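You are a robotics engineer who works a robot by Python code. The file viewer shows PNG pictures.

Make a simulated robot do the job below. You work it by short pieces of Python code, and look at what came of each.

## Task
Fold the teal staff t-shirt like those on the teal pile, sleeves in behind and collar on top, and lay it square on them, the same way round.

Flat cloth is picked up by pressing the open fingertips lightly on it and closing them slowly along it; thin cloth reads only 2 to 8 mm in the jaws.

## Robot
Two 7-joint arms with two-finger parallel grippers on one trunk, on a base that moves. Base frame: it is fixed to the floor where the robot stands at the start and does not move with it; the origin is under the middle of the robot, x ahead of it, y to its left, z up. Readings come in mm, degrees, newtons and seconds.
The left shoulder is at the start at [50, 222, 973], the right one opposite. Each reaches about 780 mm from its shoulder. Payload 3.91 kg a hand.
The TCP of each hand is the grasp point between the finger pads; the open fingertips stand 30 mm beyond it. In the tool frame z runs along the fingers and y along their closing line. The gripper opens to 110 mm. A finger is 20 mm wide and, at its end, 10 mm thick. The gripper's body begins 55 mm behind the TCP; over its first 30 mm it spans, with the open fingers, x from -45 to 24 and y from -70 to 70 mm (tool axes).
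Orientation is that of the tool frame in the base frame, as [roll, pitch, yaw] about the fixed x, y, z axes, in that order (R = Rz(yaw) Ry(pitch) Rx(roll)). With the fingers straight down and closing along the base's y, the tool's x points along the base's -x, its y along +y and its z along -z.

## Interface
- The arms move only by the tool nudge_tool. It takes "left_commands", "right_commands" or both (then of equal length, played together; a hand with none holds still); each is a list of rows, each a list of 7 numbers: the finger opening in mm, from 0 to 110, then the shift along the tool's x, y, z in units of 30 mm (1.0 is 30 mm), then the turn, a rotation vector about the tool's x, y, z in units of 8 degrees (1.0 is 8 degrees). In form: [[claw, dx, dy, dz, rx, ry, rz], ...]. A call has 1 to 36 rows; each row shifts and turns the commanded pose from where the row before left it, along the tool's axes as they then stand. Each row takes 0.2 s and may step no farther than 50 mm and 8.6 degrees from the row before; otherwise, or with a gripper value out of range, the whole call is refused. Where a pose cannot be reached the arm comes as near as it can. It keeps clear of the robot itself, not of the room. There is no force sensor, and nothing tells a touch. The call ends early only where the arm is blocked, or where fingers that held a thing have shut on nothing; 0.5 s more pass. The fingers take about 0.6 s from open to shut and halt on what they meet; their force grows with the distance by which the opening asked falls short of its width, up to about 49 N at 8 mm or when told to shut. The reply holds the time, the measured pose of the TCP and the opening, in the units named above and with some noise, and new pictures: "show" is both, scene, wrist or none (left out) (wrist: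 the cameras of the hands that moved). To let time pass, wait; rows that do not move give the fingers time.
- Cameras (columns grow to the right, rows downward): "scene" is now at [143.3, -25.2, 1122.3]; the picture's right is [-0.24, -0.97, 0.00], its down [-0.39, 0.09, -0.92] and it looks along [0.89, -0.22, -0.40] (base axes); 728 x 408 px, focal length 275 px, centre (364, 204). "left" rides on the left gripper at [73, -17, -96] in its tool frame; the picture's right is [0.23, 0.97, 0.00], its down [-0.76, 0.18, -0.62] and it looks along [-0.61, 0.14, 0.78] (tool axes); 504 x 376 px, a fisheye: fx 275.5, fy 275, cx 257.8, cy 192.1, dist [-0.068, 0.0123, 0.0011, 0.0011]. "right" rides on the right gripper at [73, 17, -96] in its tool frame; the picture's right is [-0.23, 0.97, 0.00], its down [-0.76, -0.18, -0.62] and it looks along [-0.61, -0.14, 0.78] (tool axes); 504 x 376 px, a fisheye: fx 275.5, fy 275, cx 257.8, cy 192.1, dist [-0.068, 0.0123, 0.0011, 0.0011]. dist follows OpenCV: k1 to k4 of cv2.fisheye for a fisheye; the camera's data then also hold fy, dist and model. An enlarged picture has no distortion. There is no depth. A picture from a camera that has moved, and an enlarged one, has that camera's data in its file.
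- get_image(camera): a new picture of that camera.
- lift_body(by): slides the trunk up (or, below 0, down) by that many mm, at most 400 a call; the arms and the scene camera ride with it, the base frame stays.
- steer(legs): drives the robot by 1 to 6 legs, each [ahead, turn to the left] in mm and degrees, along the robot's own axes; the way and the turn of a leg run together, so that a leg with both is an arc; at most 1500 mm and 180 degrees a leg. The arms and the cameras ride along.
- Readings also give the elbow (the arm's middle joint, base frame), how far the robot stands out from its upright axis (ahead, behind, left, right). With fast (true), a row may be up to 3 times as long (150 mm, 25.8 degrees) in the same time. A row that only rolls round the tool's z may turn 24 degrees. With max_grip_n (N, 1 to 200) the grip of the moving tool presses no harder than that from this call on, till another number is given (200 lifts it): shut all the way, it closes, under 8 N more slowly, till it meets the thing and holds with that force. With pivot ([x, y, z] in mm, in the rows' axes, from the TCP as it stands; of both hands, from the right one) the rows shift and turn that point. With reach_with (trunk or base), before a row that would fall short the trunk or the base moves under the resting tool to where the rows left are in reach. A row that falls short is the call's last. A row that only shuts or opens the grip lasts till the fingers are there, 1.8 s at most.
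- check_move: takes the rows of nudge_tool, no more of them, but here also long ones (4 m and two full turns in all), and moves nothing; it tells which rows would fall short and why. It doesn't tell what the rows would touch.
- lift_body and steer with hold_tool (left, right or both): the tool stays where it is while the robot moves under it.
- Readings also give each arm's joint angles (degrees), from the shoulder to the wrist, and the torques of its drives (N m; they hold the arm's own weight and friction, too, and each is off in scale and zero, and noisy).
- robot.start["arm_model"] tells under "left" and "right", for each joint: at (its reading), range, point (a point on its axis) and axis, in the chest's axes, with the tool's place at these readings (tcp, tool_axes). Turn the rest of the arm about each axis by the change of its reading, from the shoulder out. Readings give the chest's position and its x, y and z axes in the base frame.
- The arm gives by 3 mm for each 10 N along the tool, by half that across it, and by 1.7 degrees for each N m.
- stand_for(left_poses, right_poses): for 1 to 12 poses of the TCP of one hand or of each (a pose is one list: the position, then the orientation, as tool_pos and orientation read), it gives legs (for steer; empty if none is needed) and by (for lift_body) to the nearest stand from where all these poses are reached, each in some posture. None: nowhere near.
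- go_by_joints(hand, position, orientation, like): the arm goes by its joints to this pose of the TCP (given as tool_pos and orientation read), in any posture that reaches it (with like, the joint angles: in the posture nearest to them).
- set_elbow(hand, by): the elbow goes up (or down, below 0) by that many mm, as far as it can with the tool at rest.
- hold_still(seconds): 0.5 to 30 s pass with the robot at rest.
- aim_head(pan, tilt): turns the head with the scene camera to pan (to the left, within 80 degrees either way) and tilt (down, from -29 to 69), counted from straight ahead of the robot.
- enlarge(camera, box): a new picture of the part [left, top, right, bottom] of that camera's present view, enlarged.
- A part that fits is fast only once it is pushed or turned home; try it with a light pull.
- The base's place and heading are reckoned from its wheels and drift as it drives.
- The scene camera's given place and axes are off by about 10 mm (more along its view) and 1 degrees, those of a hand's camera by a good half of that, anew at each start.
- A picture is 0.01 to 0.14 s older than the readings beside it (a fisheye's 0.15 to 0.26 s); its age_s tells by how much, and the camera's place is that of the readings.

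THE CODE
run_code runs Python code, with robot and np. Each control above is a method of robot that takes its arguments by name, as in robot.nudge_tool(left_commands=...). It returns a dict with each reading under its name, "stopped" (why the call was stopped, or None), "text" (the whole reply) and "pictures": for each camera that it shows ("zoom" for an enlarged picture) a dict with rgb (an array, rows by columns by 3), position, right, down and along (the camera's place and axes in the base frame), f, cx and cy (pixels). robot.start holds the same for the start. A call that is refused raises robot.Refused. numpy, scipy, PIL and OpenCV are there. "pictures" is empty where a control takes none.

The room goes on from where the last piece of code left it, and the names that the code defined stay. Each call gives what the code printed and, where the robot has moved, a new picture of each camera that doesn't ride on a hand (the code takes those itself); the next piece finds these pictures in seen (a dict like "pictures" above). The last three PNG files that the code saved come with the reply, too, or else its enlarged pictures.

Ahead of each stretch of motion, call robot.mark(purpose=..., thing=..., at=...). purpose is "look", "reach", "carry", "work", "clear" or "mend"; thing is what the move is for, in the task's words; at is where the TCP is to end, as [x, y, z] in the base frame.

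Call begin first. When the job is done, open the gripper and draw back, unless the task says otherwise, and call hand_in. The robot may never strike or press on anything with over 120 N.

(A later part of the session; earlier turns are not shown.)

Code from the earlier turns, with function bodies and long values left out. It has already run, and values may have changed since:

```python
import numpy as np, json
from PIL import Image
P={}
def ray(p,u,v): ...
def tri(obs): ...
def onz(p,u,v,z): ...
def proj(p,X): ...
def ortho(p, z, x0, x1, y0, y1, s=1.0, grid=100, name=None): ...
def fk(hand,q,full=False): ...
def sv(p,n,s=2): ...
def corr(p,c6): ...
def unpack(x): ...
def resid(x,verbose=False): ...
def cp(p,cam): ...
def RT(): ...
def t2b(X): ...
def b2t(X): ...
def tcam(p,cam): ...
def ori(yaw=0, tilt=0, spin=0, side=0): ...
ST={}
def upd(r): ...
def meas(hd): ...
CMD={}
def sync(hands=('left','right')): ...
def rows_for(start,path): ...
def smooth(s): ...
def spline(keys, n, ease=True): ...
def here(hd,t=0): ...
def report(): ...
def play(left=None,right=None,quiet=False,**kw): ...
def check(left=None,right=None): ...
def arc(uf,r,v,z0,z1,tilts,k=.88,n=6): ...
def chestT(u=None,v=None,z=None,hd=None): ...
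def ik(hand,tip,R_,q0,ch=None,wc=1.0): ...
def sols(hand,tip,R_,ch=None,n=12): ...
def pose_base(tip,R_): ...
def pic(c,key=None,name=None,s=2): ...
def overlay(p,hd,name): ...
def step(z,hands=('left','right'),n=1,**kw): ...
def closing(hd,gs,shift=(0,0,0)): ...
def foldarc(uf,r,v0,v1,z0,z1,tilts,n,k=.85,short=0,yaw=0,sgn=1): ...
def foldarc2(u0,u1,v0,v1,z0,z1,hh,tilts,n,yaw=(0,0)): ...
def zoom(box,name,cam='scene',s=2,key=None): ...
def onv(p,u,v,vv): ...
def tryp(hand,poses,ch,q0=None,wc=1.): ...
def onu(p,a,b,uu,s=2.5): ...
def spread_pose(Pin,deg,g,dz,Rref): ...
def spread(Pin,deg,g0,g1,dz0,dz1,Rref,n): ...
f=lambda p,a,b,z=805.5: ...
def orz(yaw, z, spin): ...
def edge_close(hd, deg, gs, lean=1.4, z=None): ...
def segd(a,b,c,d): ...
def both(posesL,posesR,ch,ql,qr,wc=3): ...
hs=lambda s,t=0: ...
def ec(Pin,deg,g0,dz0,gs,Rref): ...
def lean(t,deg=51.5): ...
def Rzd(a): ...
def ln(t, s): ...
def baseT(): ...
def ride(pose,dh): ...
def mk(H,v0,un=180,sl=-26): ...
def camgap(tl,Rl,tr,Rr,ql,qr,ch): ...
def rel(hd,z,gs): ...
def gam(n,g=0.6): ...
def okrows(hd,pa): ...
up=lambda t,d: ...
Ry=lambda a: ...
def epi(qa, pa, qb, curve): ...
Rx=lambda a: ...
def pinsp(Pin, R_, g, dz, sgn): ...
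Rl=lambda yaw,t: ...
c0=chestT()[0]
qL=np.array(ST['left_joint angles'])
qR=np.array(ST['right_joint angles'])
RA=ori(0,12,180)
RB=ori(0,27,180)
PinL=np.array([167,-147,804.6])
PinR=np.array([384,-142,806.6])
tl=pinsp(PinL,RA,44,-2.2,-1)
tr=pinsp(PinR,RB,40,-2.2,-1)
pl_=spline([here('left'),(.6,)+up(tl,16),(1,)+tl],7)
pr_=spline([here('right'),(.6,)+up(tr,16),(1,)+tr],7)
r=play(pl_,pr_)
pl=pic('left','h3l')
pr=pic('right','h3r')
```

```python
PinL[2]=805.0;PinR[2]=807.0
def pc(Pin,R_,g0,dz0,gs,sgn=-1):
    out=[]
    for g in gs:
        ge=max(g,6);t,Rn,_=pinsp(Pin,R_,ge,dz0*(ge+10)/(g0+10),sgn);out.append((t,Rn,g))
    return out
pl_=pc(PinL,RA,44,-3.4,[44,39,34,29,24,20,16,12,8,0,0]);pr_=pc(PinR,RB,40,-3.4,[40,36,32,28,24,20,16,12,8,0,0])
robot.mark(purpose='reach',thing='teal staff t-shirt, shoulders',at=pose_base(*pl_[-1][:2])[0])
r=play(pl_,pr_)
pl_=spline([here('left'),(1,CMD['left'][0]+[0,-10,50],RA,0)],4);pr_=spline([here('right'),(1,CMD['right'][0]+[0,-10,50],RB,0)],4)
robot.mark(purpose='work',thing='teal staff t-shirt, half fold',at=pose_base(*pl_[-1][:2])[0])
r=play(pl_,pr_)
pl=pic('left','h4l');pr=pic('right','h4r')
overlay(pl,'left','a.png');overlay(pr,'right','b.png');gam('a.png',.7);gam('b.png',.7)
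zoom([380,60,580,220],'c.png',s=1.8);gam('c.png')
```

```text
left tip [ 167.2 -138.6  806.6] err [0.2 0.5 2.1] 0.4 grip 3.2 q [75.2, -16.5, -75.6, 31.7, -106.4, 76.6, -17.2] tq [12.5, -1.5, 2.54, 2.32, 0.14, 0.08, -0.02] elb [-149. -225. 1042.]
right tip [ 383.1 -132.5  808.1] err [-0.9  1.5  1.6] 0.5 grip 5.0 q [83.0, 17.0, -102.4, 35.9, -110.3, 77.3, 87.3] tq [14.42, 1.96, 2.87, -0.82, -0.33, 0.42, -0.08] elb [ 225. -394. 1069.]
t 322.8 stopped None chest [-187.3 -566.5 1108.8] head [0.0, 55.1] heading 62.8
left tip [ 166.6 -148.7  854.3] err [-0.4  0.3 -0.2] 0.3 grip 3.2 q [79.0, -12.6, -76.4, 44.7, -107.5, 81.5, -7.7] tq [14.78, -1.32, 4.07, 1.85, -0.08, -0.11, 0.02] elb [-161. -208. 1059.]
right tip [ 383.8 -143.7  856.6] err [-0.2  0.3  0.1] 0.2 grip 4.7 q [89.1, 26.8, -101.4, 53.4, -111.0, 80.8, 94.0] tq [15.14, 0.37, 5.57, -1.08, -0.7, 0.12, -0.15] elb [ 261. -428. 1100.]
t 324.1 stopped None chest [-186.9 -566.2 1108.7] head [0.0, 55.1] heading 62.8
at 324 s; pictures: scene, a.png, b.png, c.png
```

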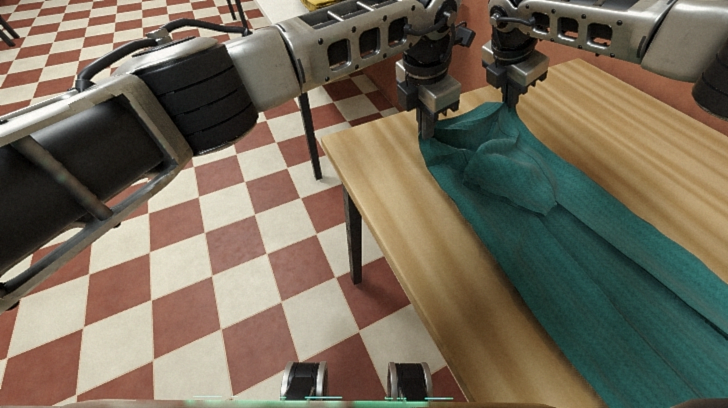

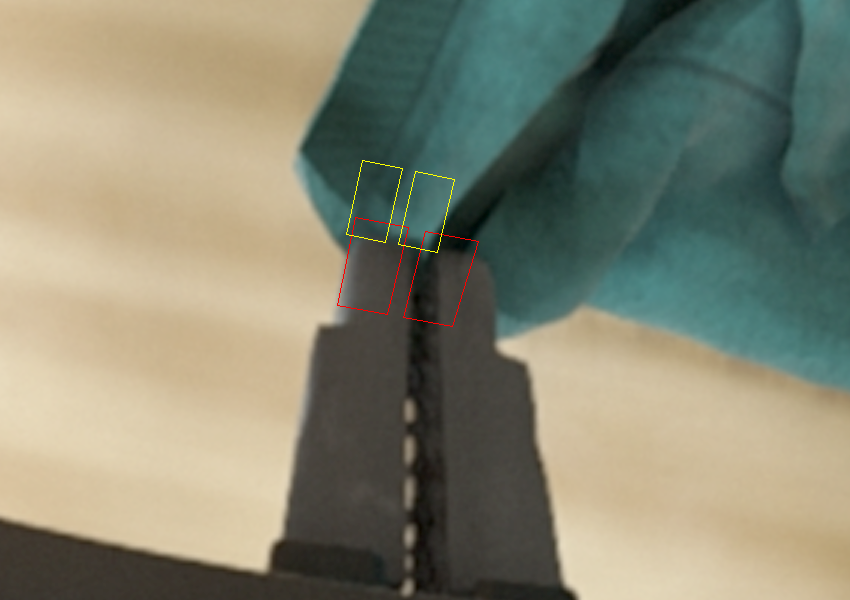

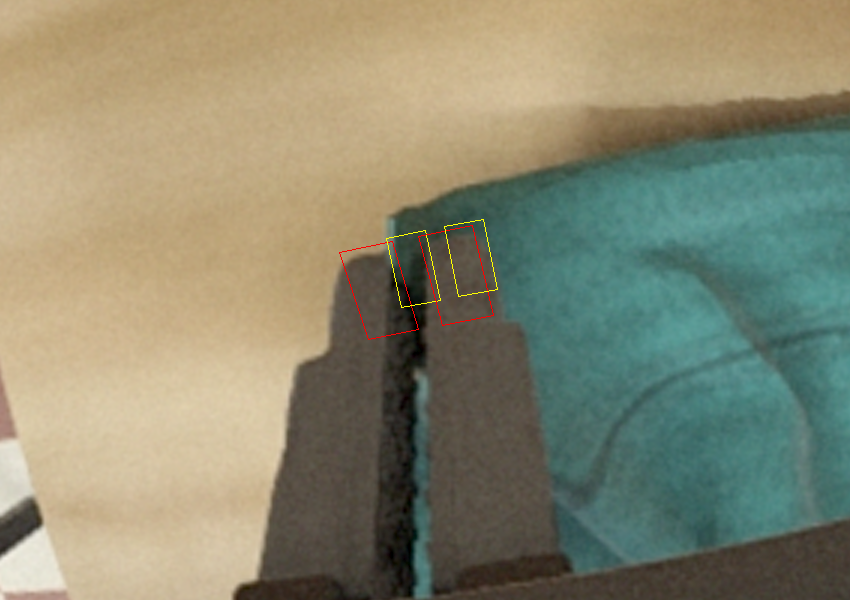

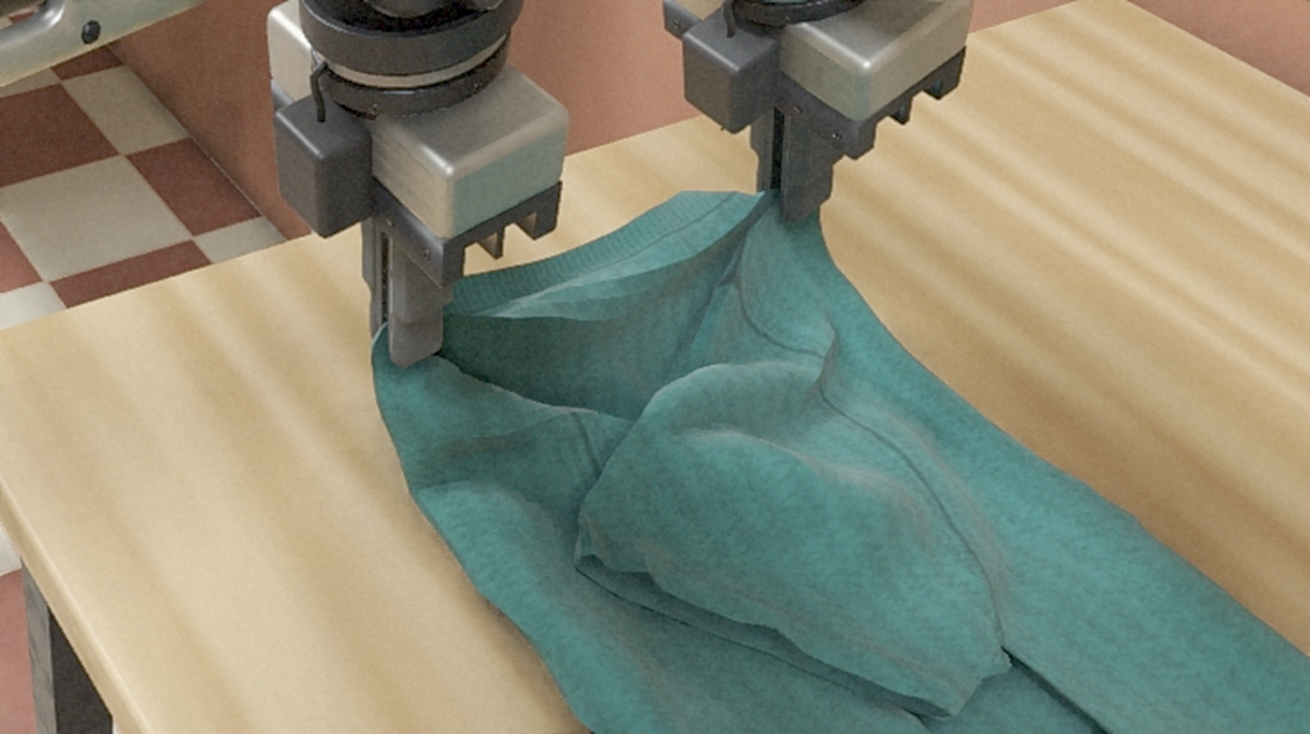

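```python
kl=[here('left'),(.42,(166,-182,1035),ln(22,0),0),(.7,(165,-290,1090),ln(24,0),0),(1,(165,-400,1035),ln(22,0),0)]
kr=[here('right'),(.42,(385,-177,1037),ln(30,0),0),(.7,(385,-288,1094),ln(32,8),0),(1,(385,-402,1039),ln(32,15),0)]
pl_,pr_=spline(kl,24),spline(kr,24)
print(okrows('left',pl_),okrows('right',pr_))
r=check(pl_,pr_)
ql,qr=np.array(ST['left_joint angles']),np.array(ST['right_joint angles'])
for a,b in zip(pl_[3::5],pr_[3::5]):
    ql,qr,g,el,er=camgap(*a[:2],*b[:2],ql,qr,chestT());print(a[0].round(),g,el,er,ql.round(),qr.round())
for H in(45,25,10,2):
    ql,qr,g,el,er=camgap(*pl_[-1][:2],*pr_[-1][:2],ql,qr,chestT(hd=H));print(H,g,el,er,ql.round(),qr.round())
```

```text
(np.float64(26.1), np.float64(1.2)) (np.float64(27.4), np.float64(1.4))
every row is in reach
[ 167. -152.  919.] [172, 172, 288, 161, 161, 254, 95, 95, 188] 0.1 0.0 [ 94.  -8. -92.  51. -84.  75.  -4.] [  98.   28. -105.   57. -106.   85.   93.]
[ 166. -172. 1013.] [187, 187, 303, 170, 171, 259, 100, 100, 198] 0.0 0.0 [105.  -5. -91.  59. -76.  75.   1.] [ 110.   30. -109.   62. -100.   92.   91.]
[ 165. -248. 1081.] [194, 194, 310, 173, 173, 262, 105, 105, 205] 0.0 0.0 [116.  -5. -89.  69. -71.  75.  13.] [ 124.   46. -110.   85. -100.   97.   95.]
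[ 165. -342. 1079.] [195, 195, 312, 174, 174, 262, 111, 111, 208] 0.0 0.0 [121. -10. -88.  78. -70.  72.  27.] [ 125.   69. -100.  109. -105.  103.   96.]
[ 165. -400. 1035.] [196, 196, 311, 176, 176, 263, 117, 117, 209] 0.1 0.1 [119. -16. -89.  83. -75.  69.  38.] [ 100.   86.  -76.  123. -110.  101.   94.]
45 [196, 196, 311, 176, 176, 263, 117, 117, 209] 0.0 0.0 [118.   3. -91.  98. -80.  73.  53.] [ 114.   56.  -98.  109. -106.   87.   97.]
25 [196, 196, 311, 176, 176, 263, 117, 117, 209] 0.0 0.0 [120.  24. -93. 115. -82.  78.  67.] [ 111.   26.  -98.   88. -102.   77.   90.]
10 [196, 196, 311, 176, 176, 263, 117, 117, 209] 0.0 0.0 [122.  41. -95. 127. -82.  83.  76.] [108.   3. -95.  69. -99.  72.  79.]
2 [193, 196, 311, 173, 176, 263, 117, 117, 209] 0.1 0.1 [124.  51. -94. 133. -81.  88.  81.] [107.  -9. -93.  57. -98.  71.  71.]
at 324 s; pictures: scene
```

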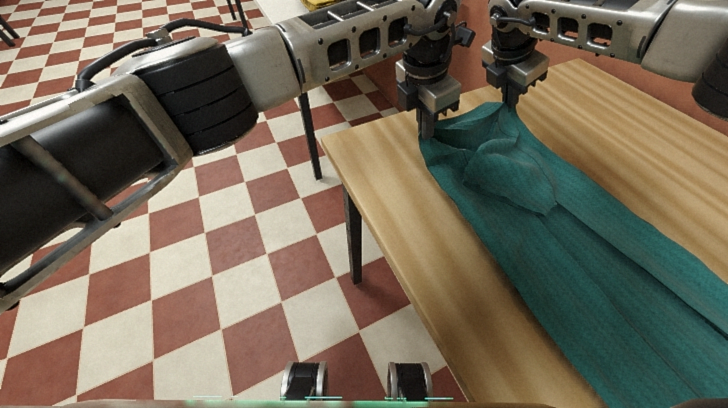

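```python
pl_=spline([here('left'),(.55,(166,-182,1035),ln(22,0),0),(1,(165,-310,1088),ln(24,0),0)],18)
pr_=spline([here('right'),(.55,(385,-177,1037),ln(30,0),0),(1,(385,-309,1092),ln(32,9),0)],18)
robot.mark(purpose='work',thing='teal staff t-shirt, half fold',at=pose_base(*pl_[-1][:2])[0])
r=play(pl_,pr_)
if r['stopped']: sync()
p=pic('scene','h5','a.png',2);gam('a.png',.7)
pl=pic('left','h5l','b.png',2);gam('b.png',.7);pr=pic('right','h5r','c.png',2);gam('c.png',.7)
```

```text
left tip [ 165.4 -309.9 1087.6] err [ 0.4  0.1 -0.4] 0.3 grip 3.2 q [98.9, -12.8, -63.7, 75.3, -97.8, 94.2, 24.8] tq [12.37, 0.99, 6.11, 0.3, -0.13, -0.23, -0.08] elb [-162. -208. 1164.]
right tip [ 385.7 -309.3 1091.5] err [ 0.7 -0.3 -0.5] 0.3 grip 4.7 q [118.3, 61.2, -94.5, 100.9, -106.6, 105.1, 95.6] tq [9.74, -3.84, 7.6, -1.64, -0.88, 0.02, -0.16] elb [ 323. -607. 1186.]
t 328.3 stopped None chest [-186.8 -566.1 1110.8] head [0.0, 55.1] heading 62.8
at 330 s; pictures: scene, a.png, b.png, c.png
```

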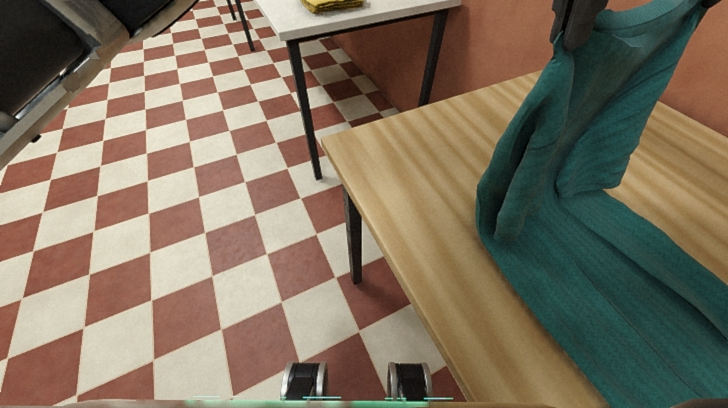

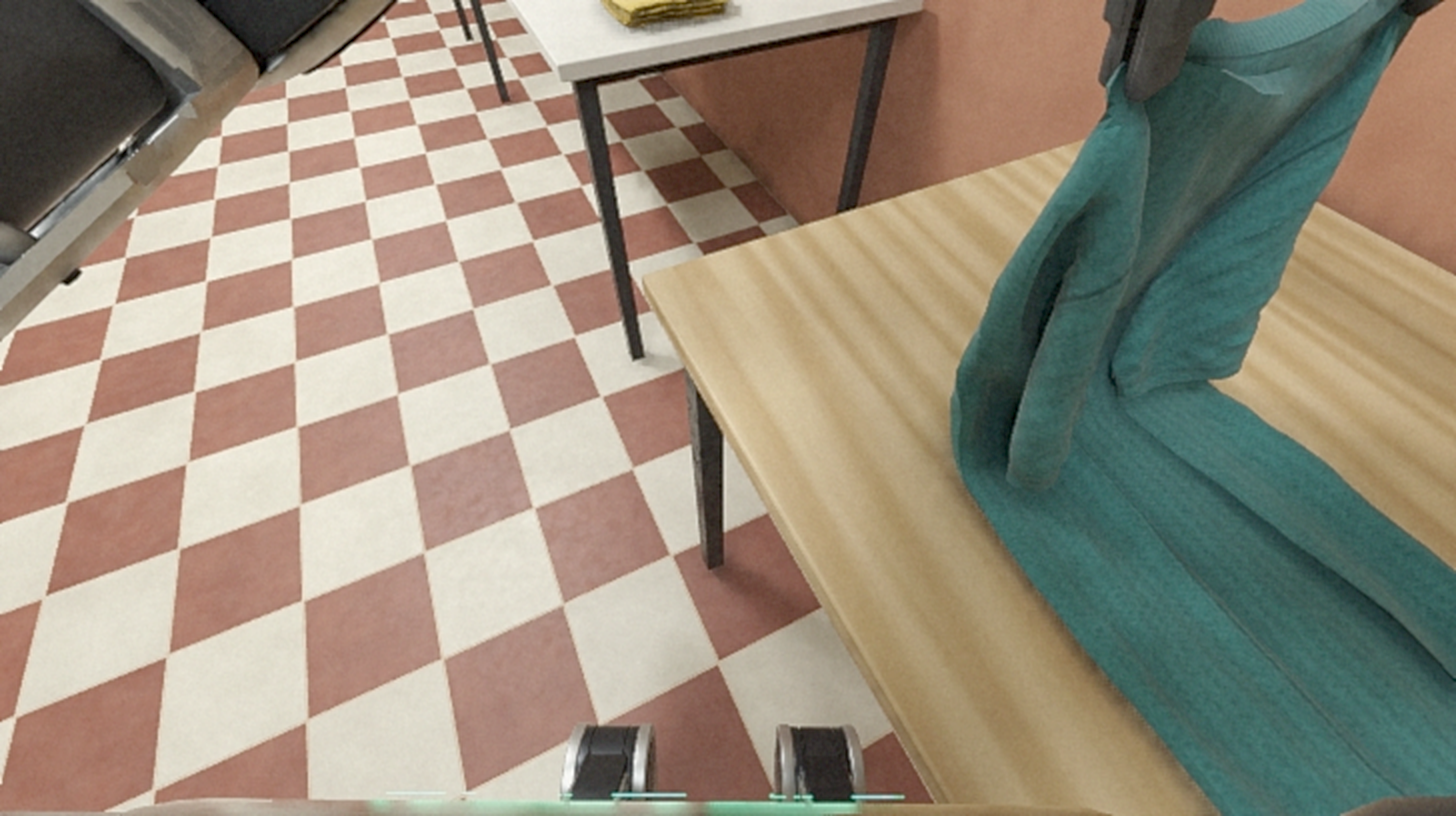

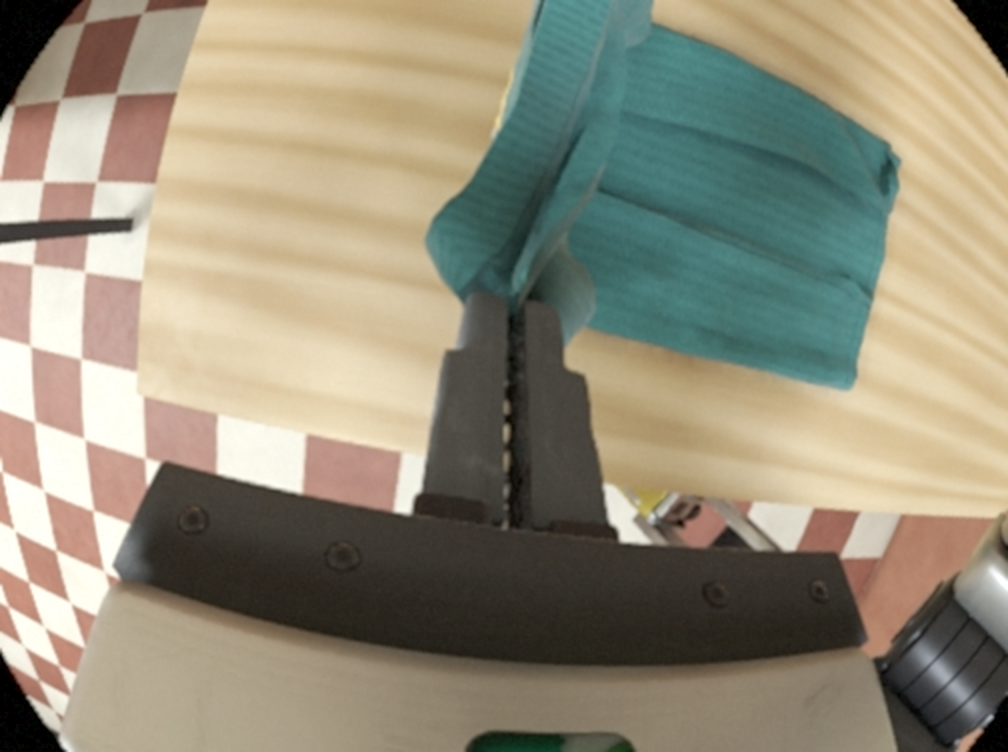

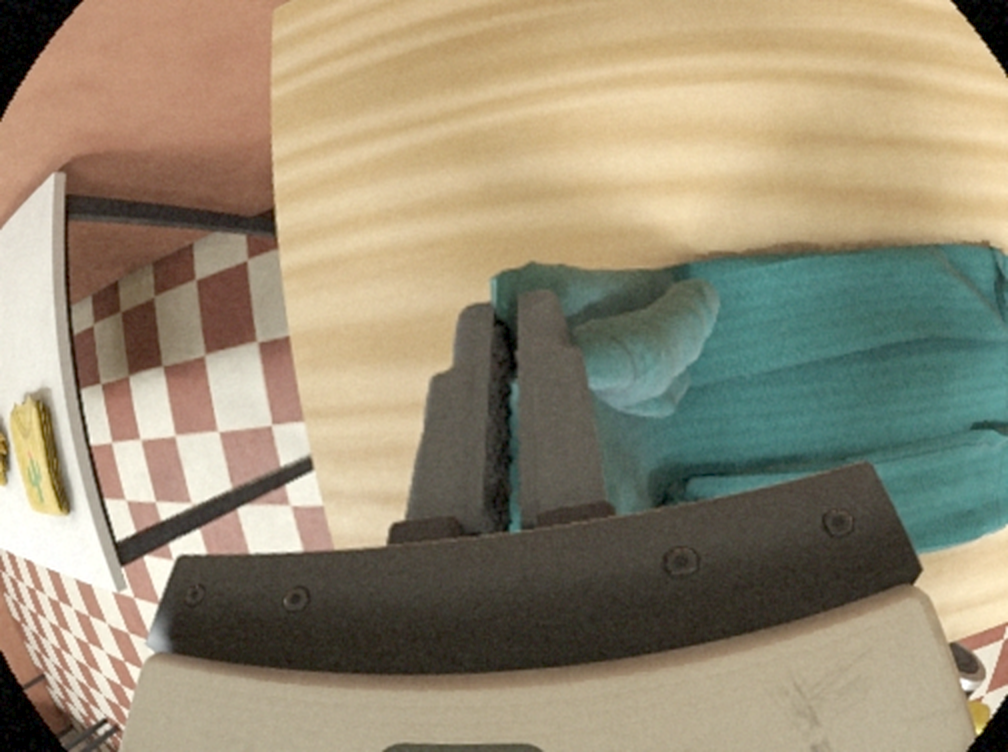

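```python
zoom([460,90,660,290],'a.png',s=2,key='h5z');gam('a.png')
z=zoom([270,110,390,230],'b.png',cam='right',s=1.6,key='h5rz');gam('b.png')
qs=tcam(P['h5'],'s');qr_=tcam(P['h5r'],'r');ql_=tcam(P['h5l'],'l')
print('far tip',tri([(qs,1240/2,373/2),(qr_,715/2,292/2)]))
print('far bottom',tri([(qs,1122/2,392/2),(qr_,672/2,412/2)]))
for z_ in(815,835,855): print('near tip',onz(qs,1032/2,488/2,z_).round(),onz(ql_,592/2,300/2,z_).round())
ortho(ql_,806,50,500,-750,-200,2,50,'c.png');gam('c.png',.7)
```

```text
far tip (array([ 388.1, -395.3,  856.3]), [1.9, 1.9])
far bottom (array([ 305.2, -357.1,  837. ]), [5.3, 5.3])
near tip [ 187. -393.  815.] [ 158. -405.  815.]
near tip [ 171. -397.  835.] [ 159. -400.  835.]
near tip [ 155. -401.  855.] [ 160. -395.  855.]
at 330 s; pictures: a.png, b.png, c.png
```

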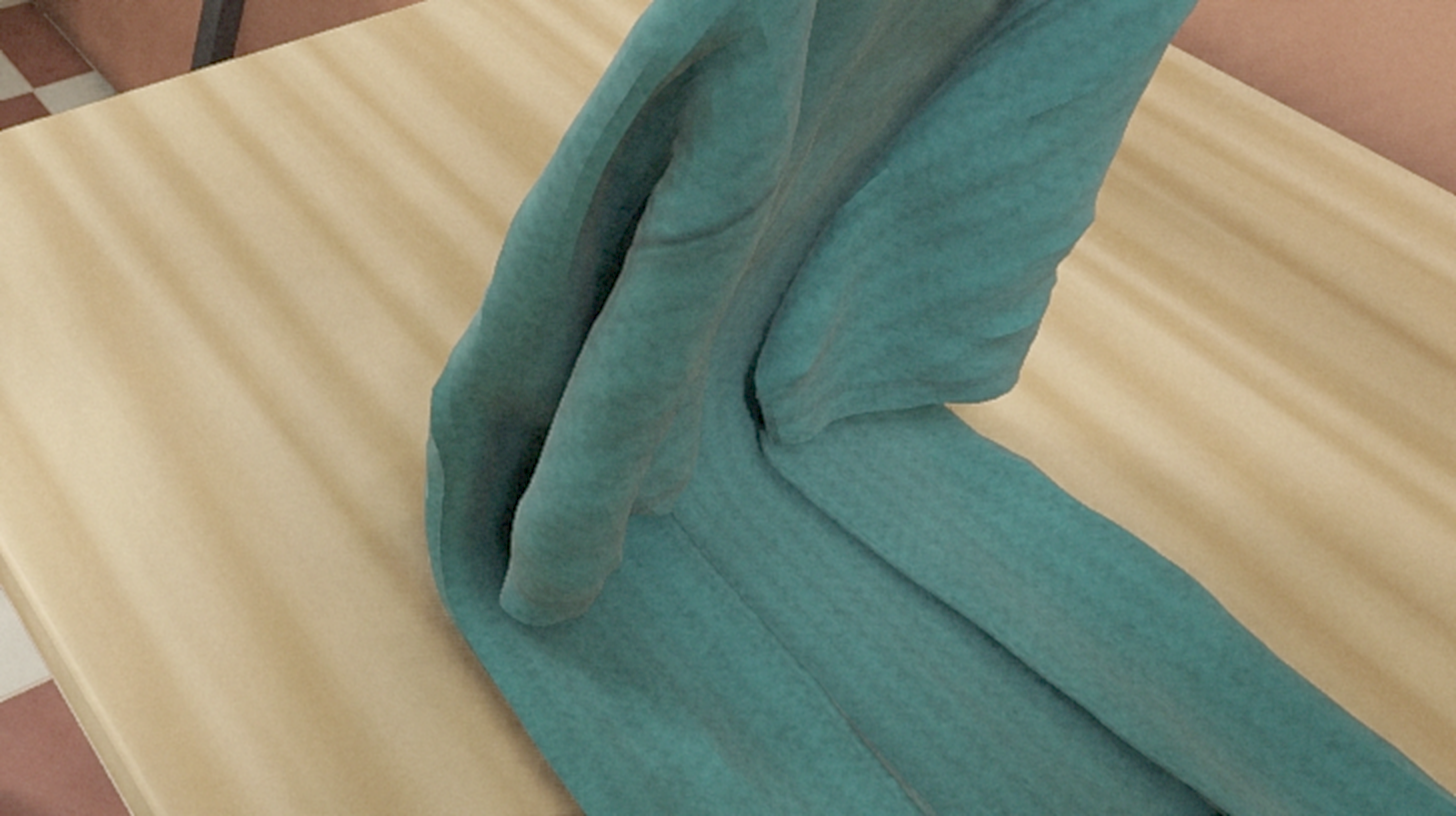

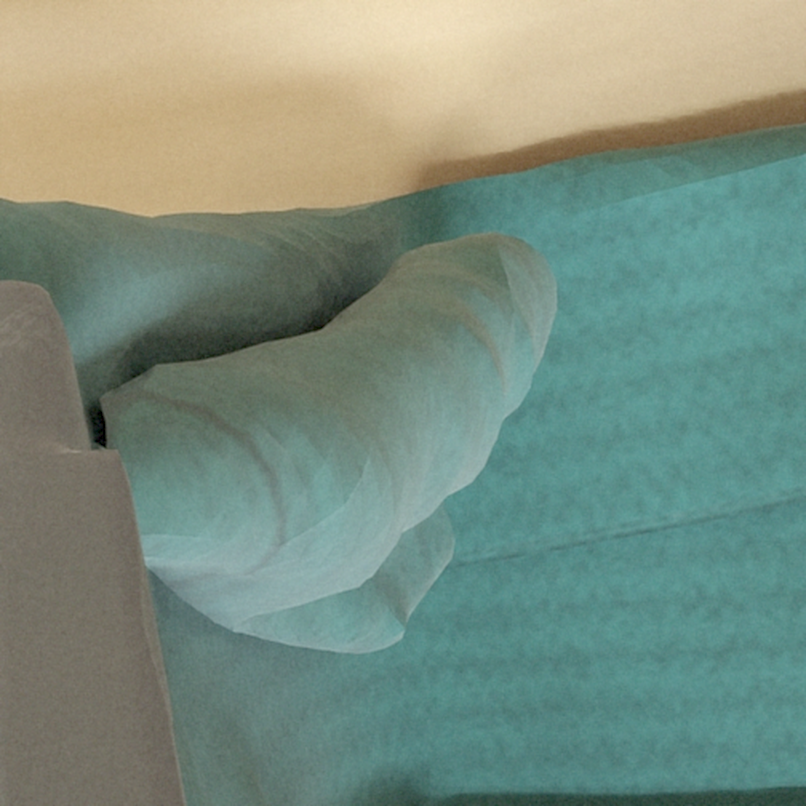

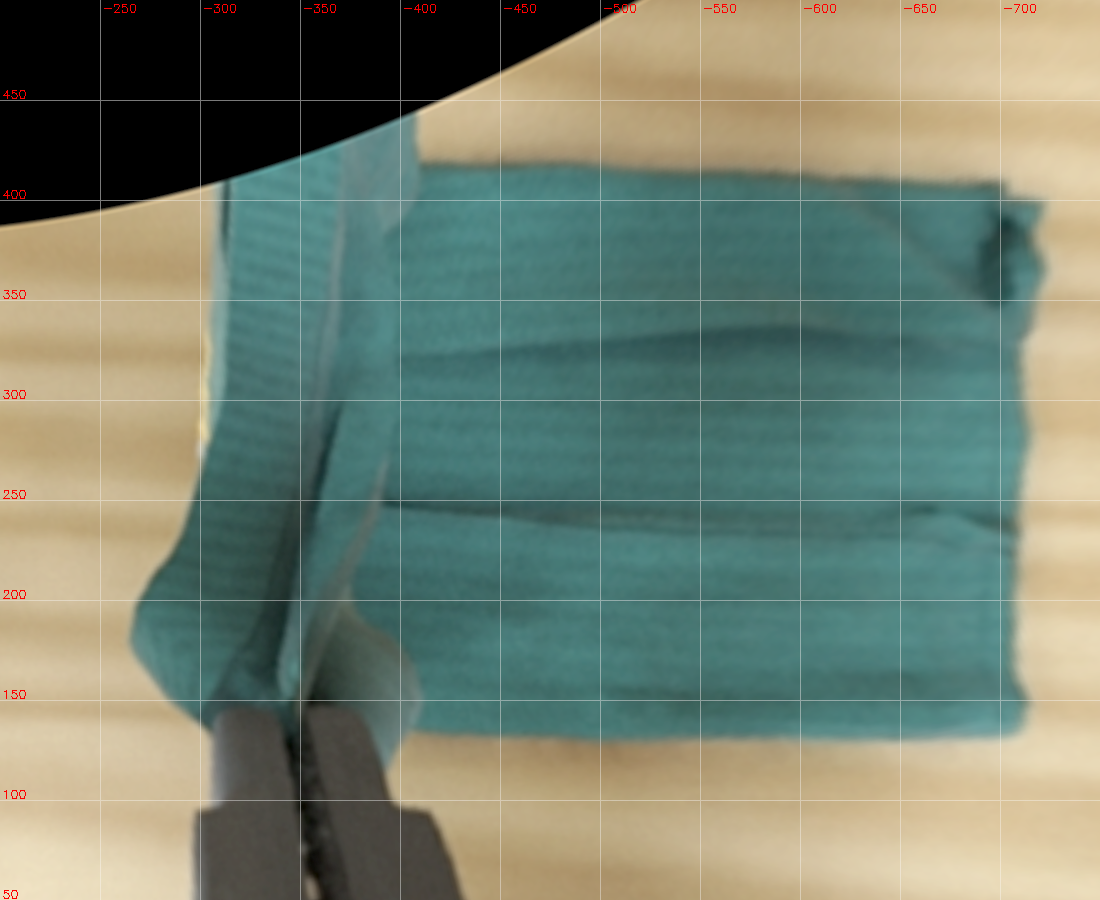

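```python
pl_=spline([here('left'),(1,(165,-405,1078),ln(22,0),0)],6);pr_=spline([here('right'),(1,(385,-407,1082),ln(32,15),0)],6)
r=check(pl_,pr_)
if 'every row' in r['text']:
    robot.mark(purpose='work',thing='teal staff t-shirt, half fold',at=pose_base(*pl_[-1][:2])[0])
    r=play(pl_,pr_,quiet=True)
    if not r['stopped']:
        r=upd(robot.steer(legs=[[0,float(2-baseT()[1])]],hold_tool='both'))
    sync();report();print(baseT())
    p=pic('scene','h6','a.png',2);gam('a.png',.7)
    pl=pic('left','h6l');pr=pic('right','h6r','c.png',2);gam('c.png',.7)
    ortho(tcam(p,'s'),806,50,500,-800,-250,2,50,'b.png');gam('b.png',.7)
```

```text
every row is in reach
left tip [ 165.5 -403.9 1077.4] err [0. 0. 0.] 0.0 grip 3.2 q [104.7, 44.2, -65.2, 127.6, -81.8, 107.7, 81.1] tq [8.91, -0.32, 4.92, -1.5, -0.29, -0.03, -0.08] elb [  59. -137. 1174.]
right tip [ 385.1 -405.8 1081.4] err [0. 0. 0.] 0.0 grip 4.7 q [108.7, -9.0, -86.6, 53.5, -98.7, 76.6, 67.7] tq [13.88, 3.22, 5.97, -1.34, -0.82, -0.55, -0.02] elb [ 145. -707. 1203.]
t 340.9 stopped None chest [-186.8 -566.1 1108.6] head [0.0, 55.1] heading 2.7
(array([-186.16603783, -568.65673608]), np.float64(2.6838041012420932))
at 342 s; pictures: scene, a.png, c.png, b.png
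```

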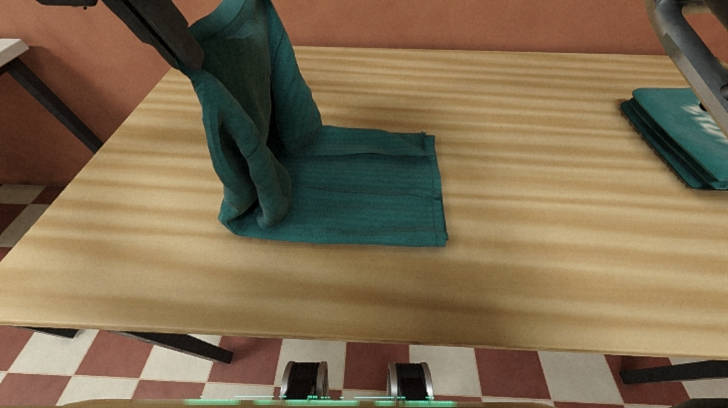

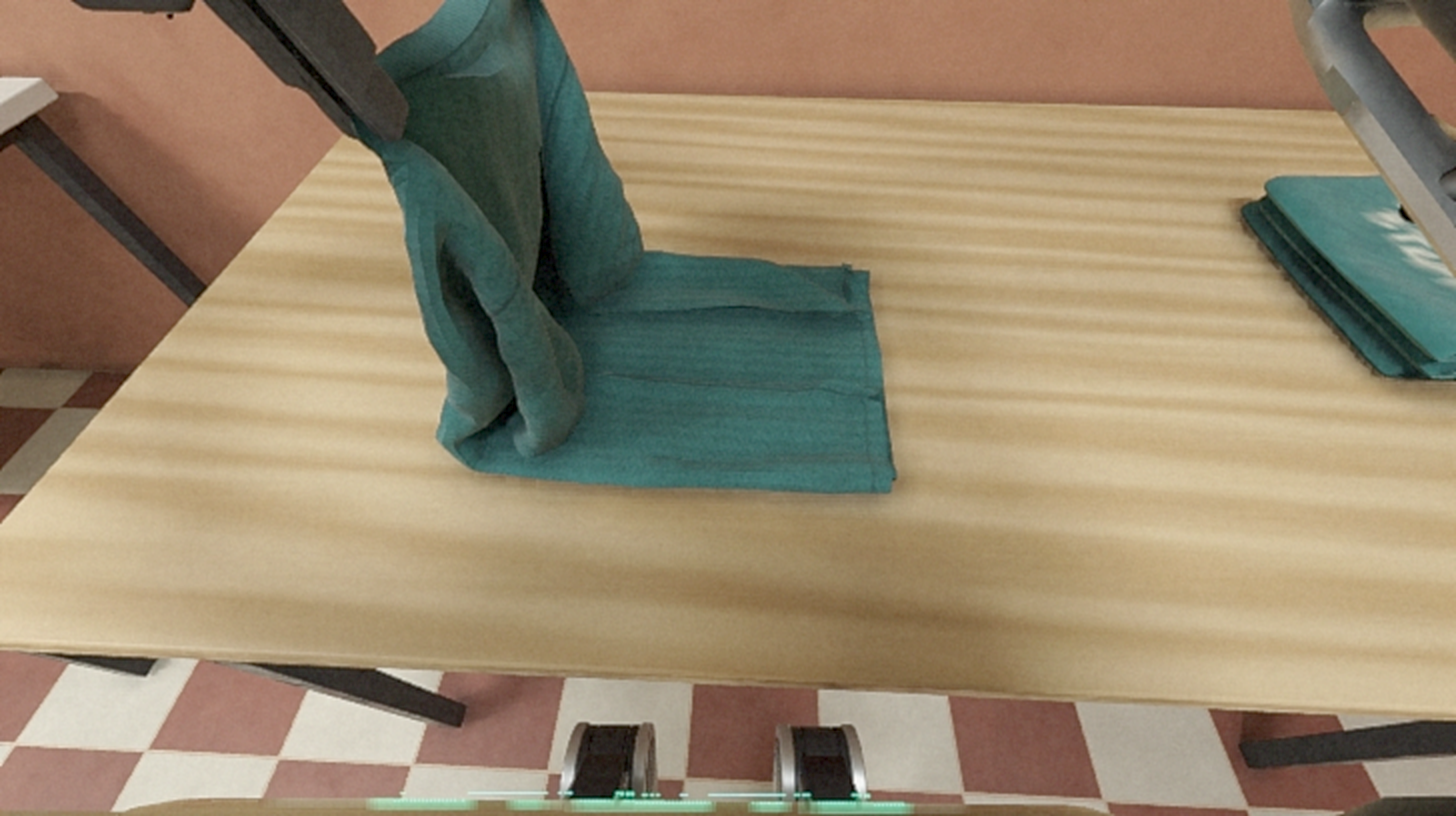

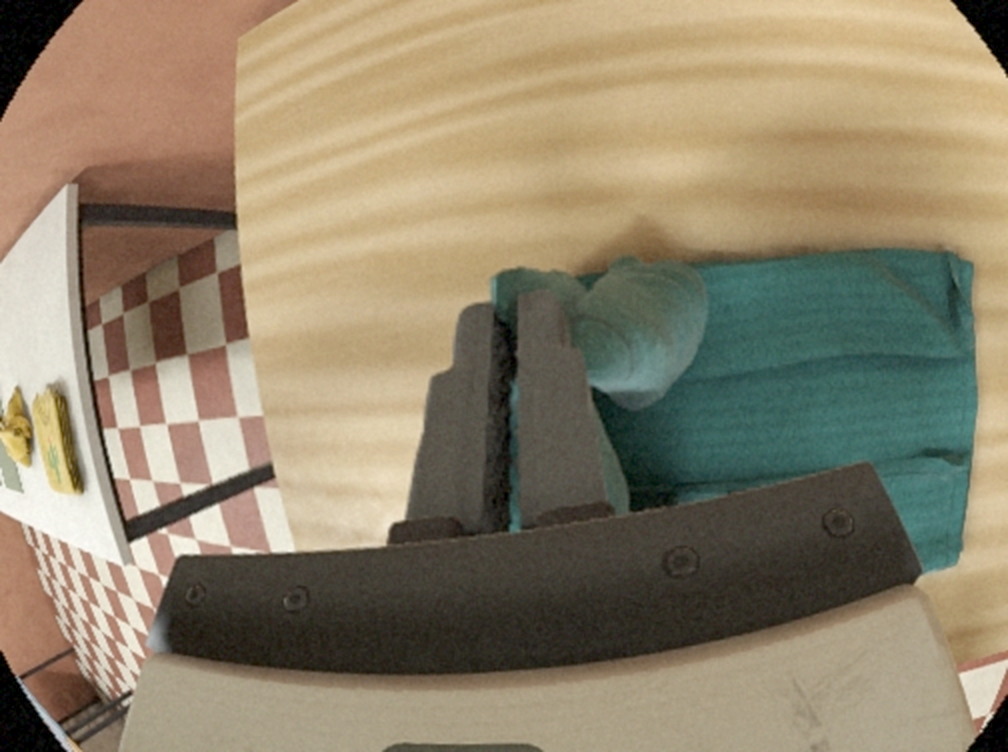

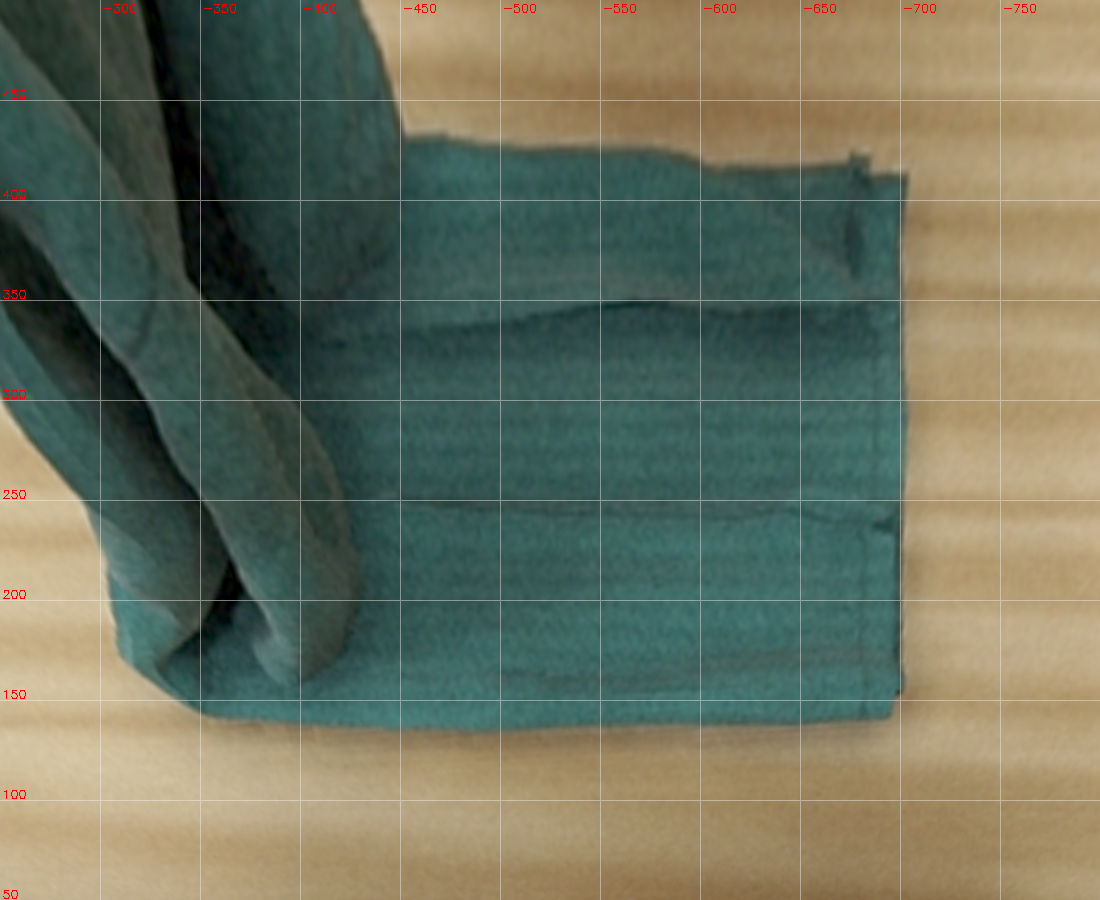

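```python
for sl in(30,24,18):
    kl=[here('left'),(.5,(168,-540,965),ln(18,sl*.5),0),(1,(170,-648,845),ln(14,sl),0)]
    kr=[here('right'),(.5,(388,-543,968),ln(30,24),0),(1,(390,-652,848),ln(27,32),0)]
    pl_,pr_=spline(kl,20),spline(kr,20)
    r=check(pl_+[(np.array([170,-664,822.]),ln(14,sl),0)],pr_+[(np.array([390,-668,825.]),ln(27,32),0)])
    if 'every row' in r['text']: break
ql,qr=np.array(ST['left_joint angles']),np.array(ST['right_joint angles'])
for a,b in zip(pl_[4::5],pr_[4::5]):
    ql,qr,g,el,er=camgap(*a[:2],*b[:2],ql,qr,chestT());print(a[0].round(),g,el,er,ql.round(),qr.round())
if 'every row' in r['text'] and min(g)>88:
    robot.mark(purpose='work',thing='teal staff t-shirt, half fold',at=pose_base(*pl_[-1][:2])[0])
    r=play(pl_,pr_)
    if r['stopped']: sync()
    p=pic('scene','h7','a.png',2);gam('a.png',.7)
    pl=pic('left','h7l','b.png',2);gam('b.png',.7);pr=pic('right','h7r','c.png',2);gam('c.png',.7)
```

```text
left hand would fall short: row 21 (row 21: joint 2, 6 at its end (1 is at the shoulder); short by 29.0 mm and 0.0 degrees; no clear posture reaches the last pose from here; it does with the tool turned by [-9.0, -10.0, -7.0] degrees about the base axes; with reach_with the robot looks for a place from which the rows are in reach)
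every row is in reach
[ 167. -463. 1033.] [191, 194, 308, 175, 176, 263, 118, 117, 208] 0.0 0.0 [128.  31. -98. 125. -77.  86.  89.] [106.   7. -92.  74. -98.  68.  74.]
[ 168. -540.  965.] [184, 190, 304, 174, 176, 264, 119, 117, 205] 0.0 0.0 [ 122.    7. -105.  114.  -80.   83.   99.] [  95.   25.  -90.   89. -105.   61.   72.]
[ 169. -607.  895.] [167, 187, 300, 165, 177, 266, 121, 118, 204] 0.1 0.0 [ 108.  -11. -107.   95.  -85.   90.  100.] [  80.   38.  -84.   93. -107.   54.   61.]
[ 170. -648.  845.] [147, 184, 297, 147, 178, 267, 123, 119, 203] 0.1 0.0 [  94.  -22. -107.   78.  -93.   98.   96.] [  70.   43.  -79.   91. -103.   49.   49.]
left tip [ 170.6 -648.1  845.2] err [ 0.6 -0.1  0.2] 0.2 grip 3.2 q [93.7, -22.0, -106.4, 77.5, -93.5, 98.3, 95.9] tq [10.64, 0.81, 5.42, 0.07, -0.13, 0.35, -0.02] elb [ 126. -458. 1121.]
right tip [ 389.7 -652.3  847.5] err [-0.3 -0.3 -0.5] 0.3 grip 4.7 q [78.9, 43.9, -91.1, 91.2, -98.6, 42.5, 50.8] tq [12.98, 1.87, 8.18, 0.19, -0.26, -0.64, -0.06] elb [ 107. -967. 1065.]
t 346.1 stopped None chest [-186.9 -566.2 1109.1] head [0.0, 55.1] heading 2.7
at 349 s; pictures: scene, a.png, b.png, c.png
```

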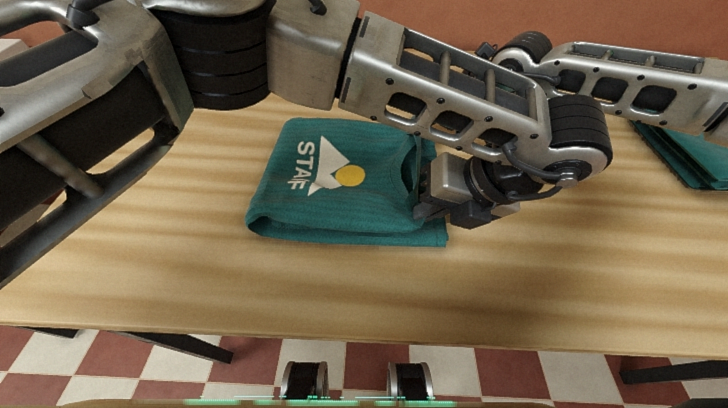

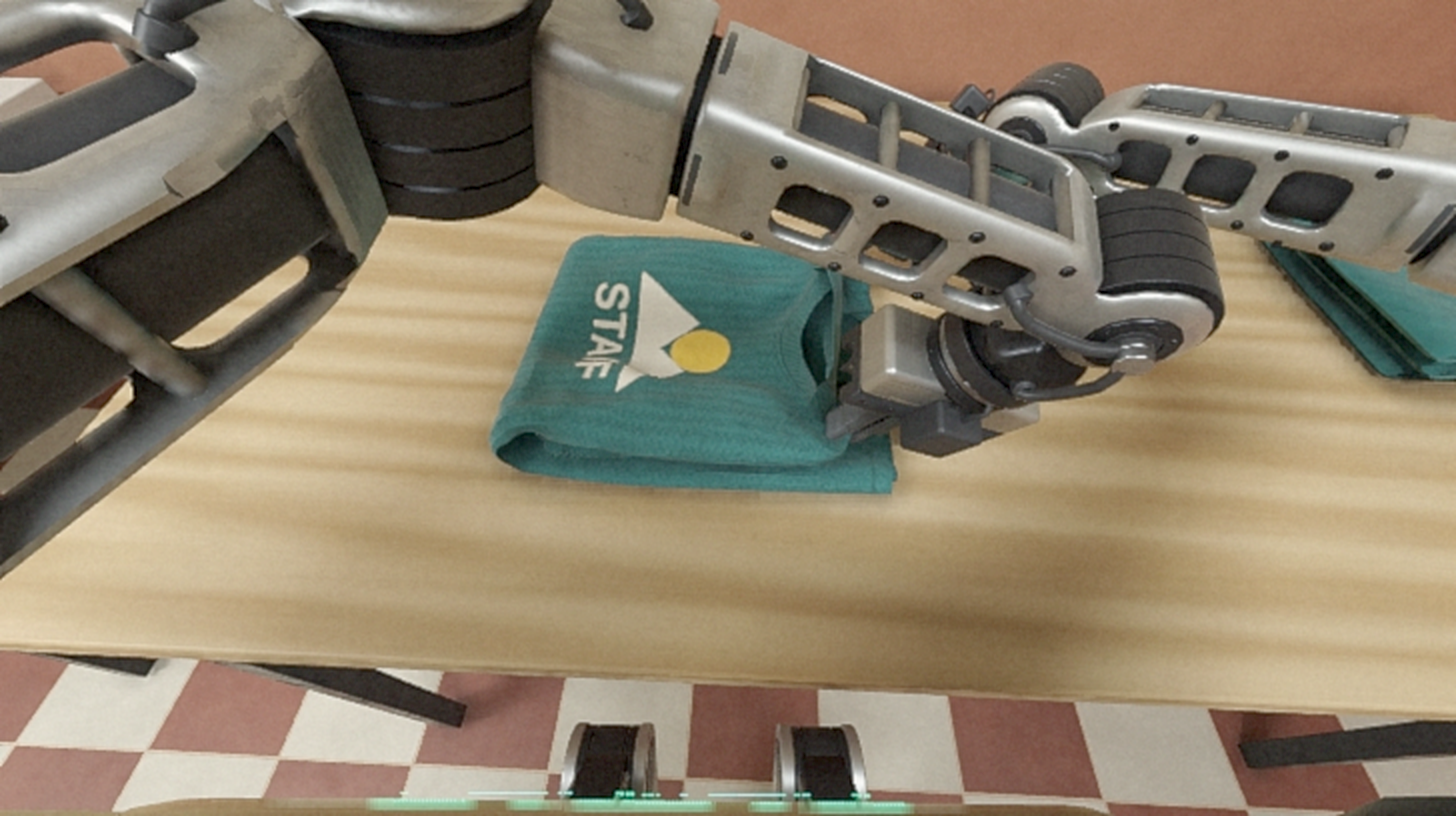

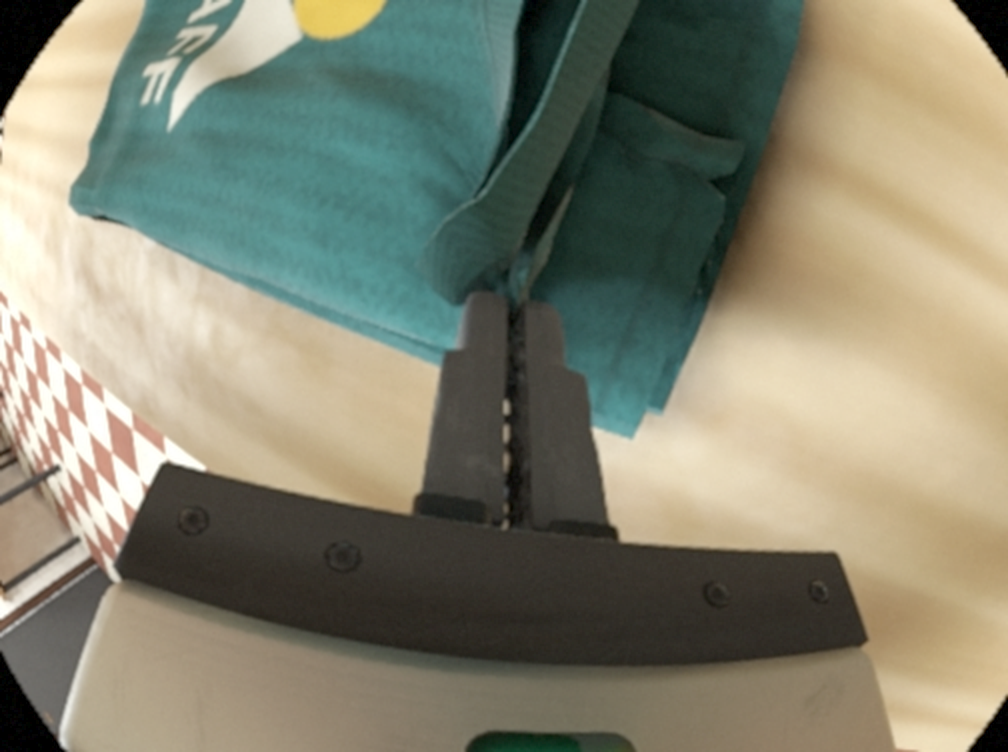

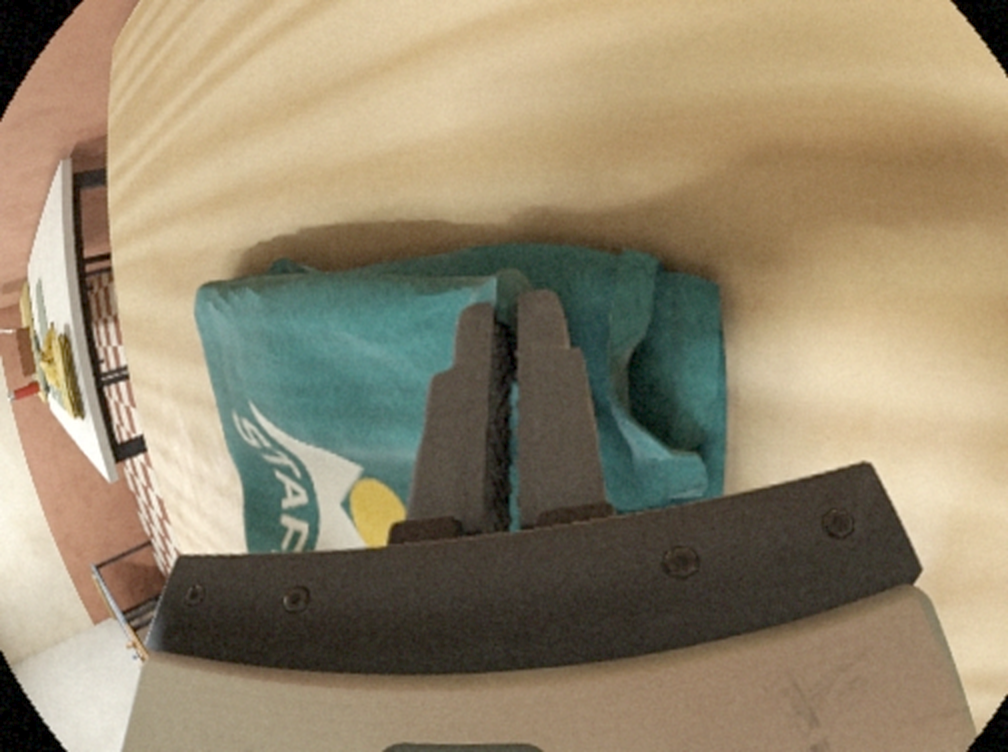

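```python
report()
zoom([235,105,465,255],'a.png',s=2,key='h7z');gam('a.png',.65)
qs=tcam(P['h7'],'s');ql_=tcam(P['h7l'],'l');qr_=tcam(P['h7r'],'r')
print('sun',tri([(qs,700/2,351/2),(qr_,385/2,512/2)]))
print('mountain far corner',tri([(qs,643/2,271/2),(qr_,251/2,403/2)]))
print('mountain near corner',tri([(qs,617/2,391/2),(ql_,169/2,131/2)]))
print('fold near corner',tri([(qs,492/2,436/2),(ql_,74/2,205/2)]))
print('fold far corner',tri([(qs,577/2,240/2),(qr_,200/2,288/2)]))
print('hem near',onz(ql_,635/2,437/2,808).round(),onz(ql_,662/2,412/2,803).round(),'hem far',onz(qr_,718/2,283/2,803).round(),onz(qr_,722/2,490/2,803).round())
ortho(qr_,806,280,480,-760,-330,2.6,25,'b.png');gam('b.png',.7)
ortho(ql_,806,90,290,-760,-330,2.6,25,'c.png');gam('c.png',.7)
```

```text
left tip [ 170.6 -648.1  845.2] err [ 0.6 -0.1  0.2] 0.2 grip 3.2 q [93.7, -22.0, -106.4, 77.5, -93.5, 98.3, 95.9] tq [10.64, 0.81, 5.42, 0.07, -0.13, 0.35, -0.02] elb [ 126. -458. 1121.]
right tip [ 389.7 -652.3  847.5] err [-0.3 -0.3 -0.5] 0.3 grip 4.7 q [78.9, 43.9, -91.1, 91.2, -98.6, 42.5, 50.8] tq [12.98, 1.87, 8.18, 0.19, -0.26, -0.64, -0.06] elb [ 107. -967. 1065.]
t 346.1 stopped None chest [-186.9 -566.2 1109.1] head [0.0, 55.1] heading 2.7
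sun (array([ 281.6, -529.4,  809.2]), [0.1, 0.1])
mountain far corner (array([ 348.3, -470. ,  845.1]), [2.2, 2.2])
mountain near corner (array([ 202.7, -468.3,  842.3]), [0.9, 0.9])
fold near corner (array([ 152.7, -378.9,  849. ]), [2.9, 2.9])
fold far corner (array([ 414.7, -385.9,  828.9]), [1.0, 1.0])
hem near [ 132. -697.  808.] [ 143. -702.  803.] hem far [ 396. -700.  803.] [ 325. -702.  803.]
at 349 s; pictures: a.png, b.png, c.png
```

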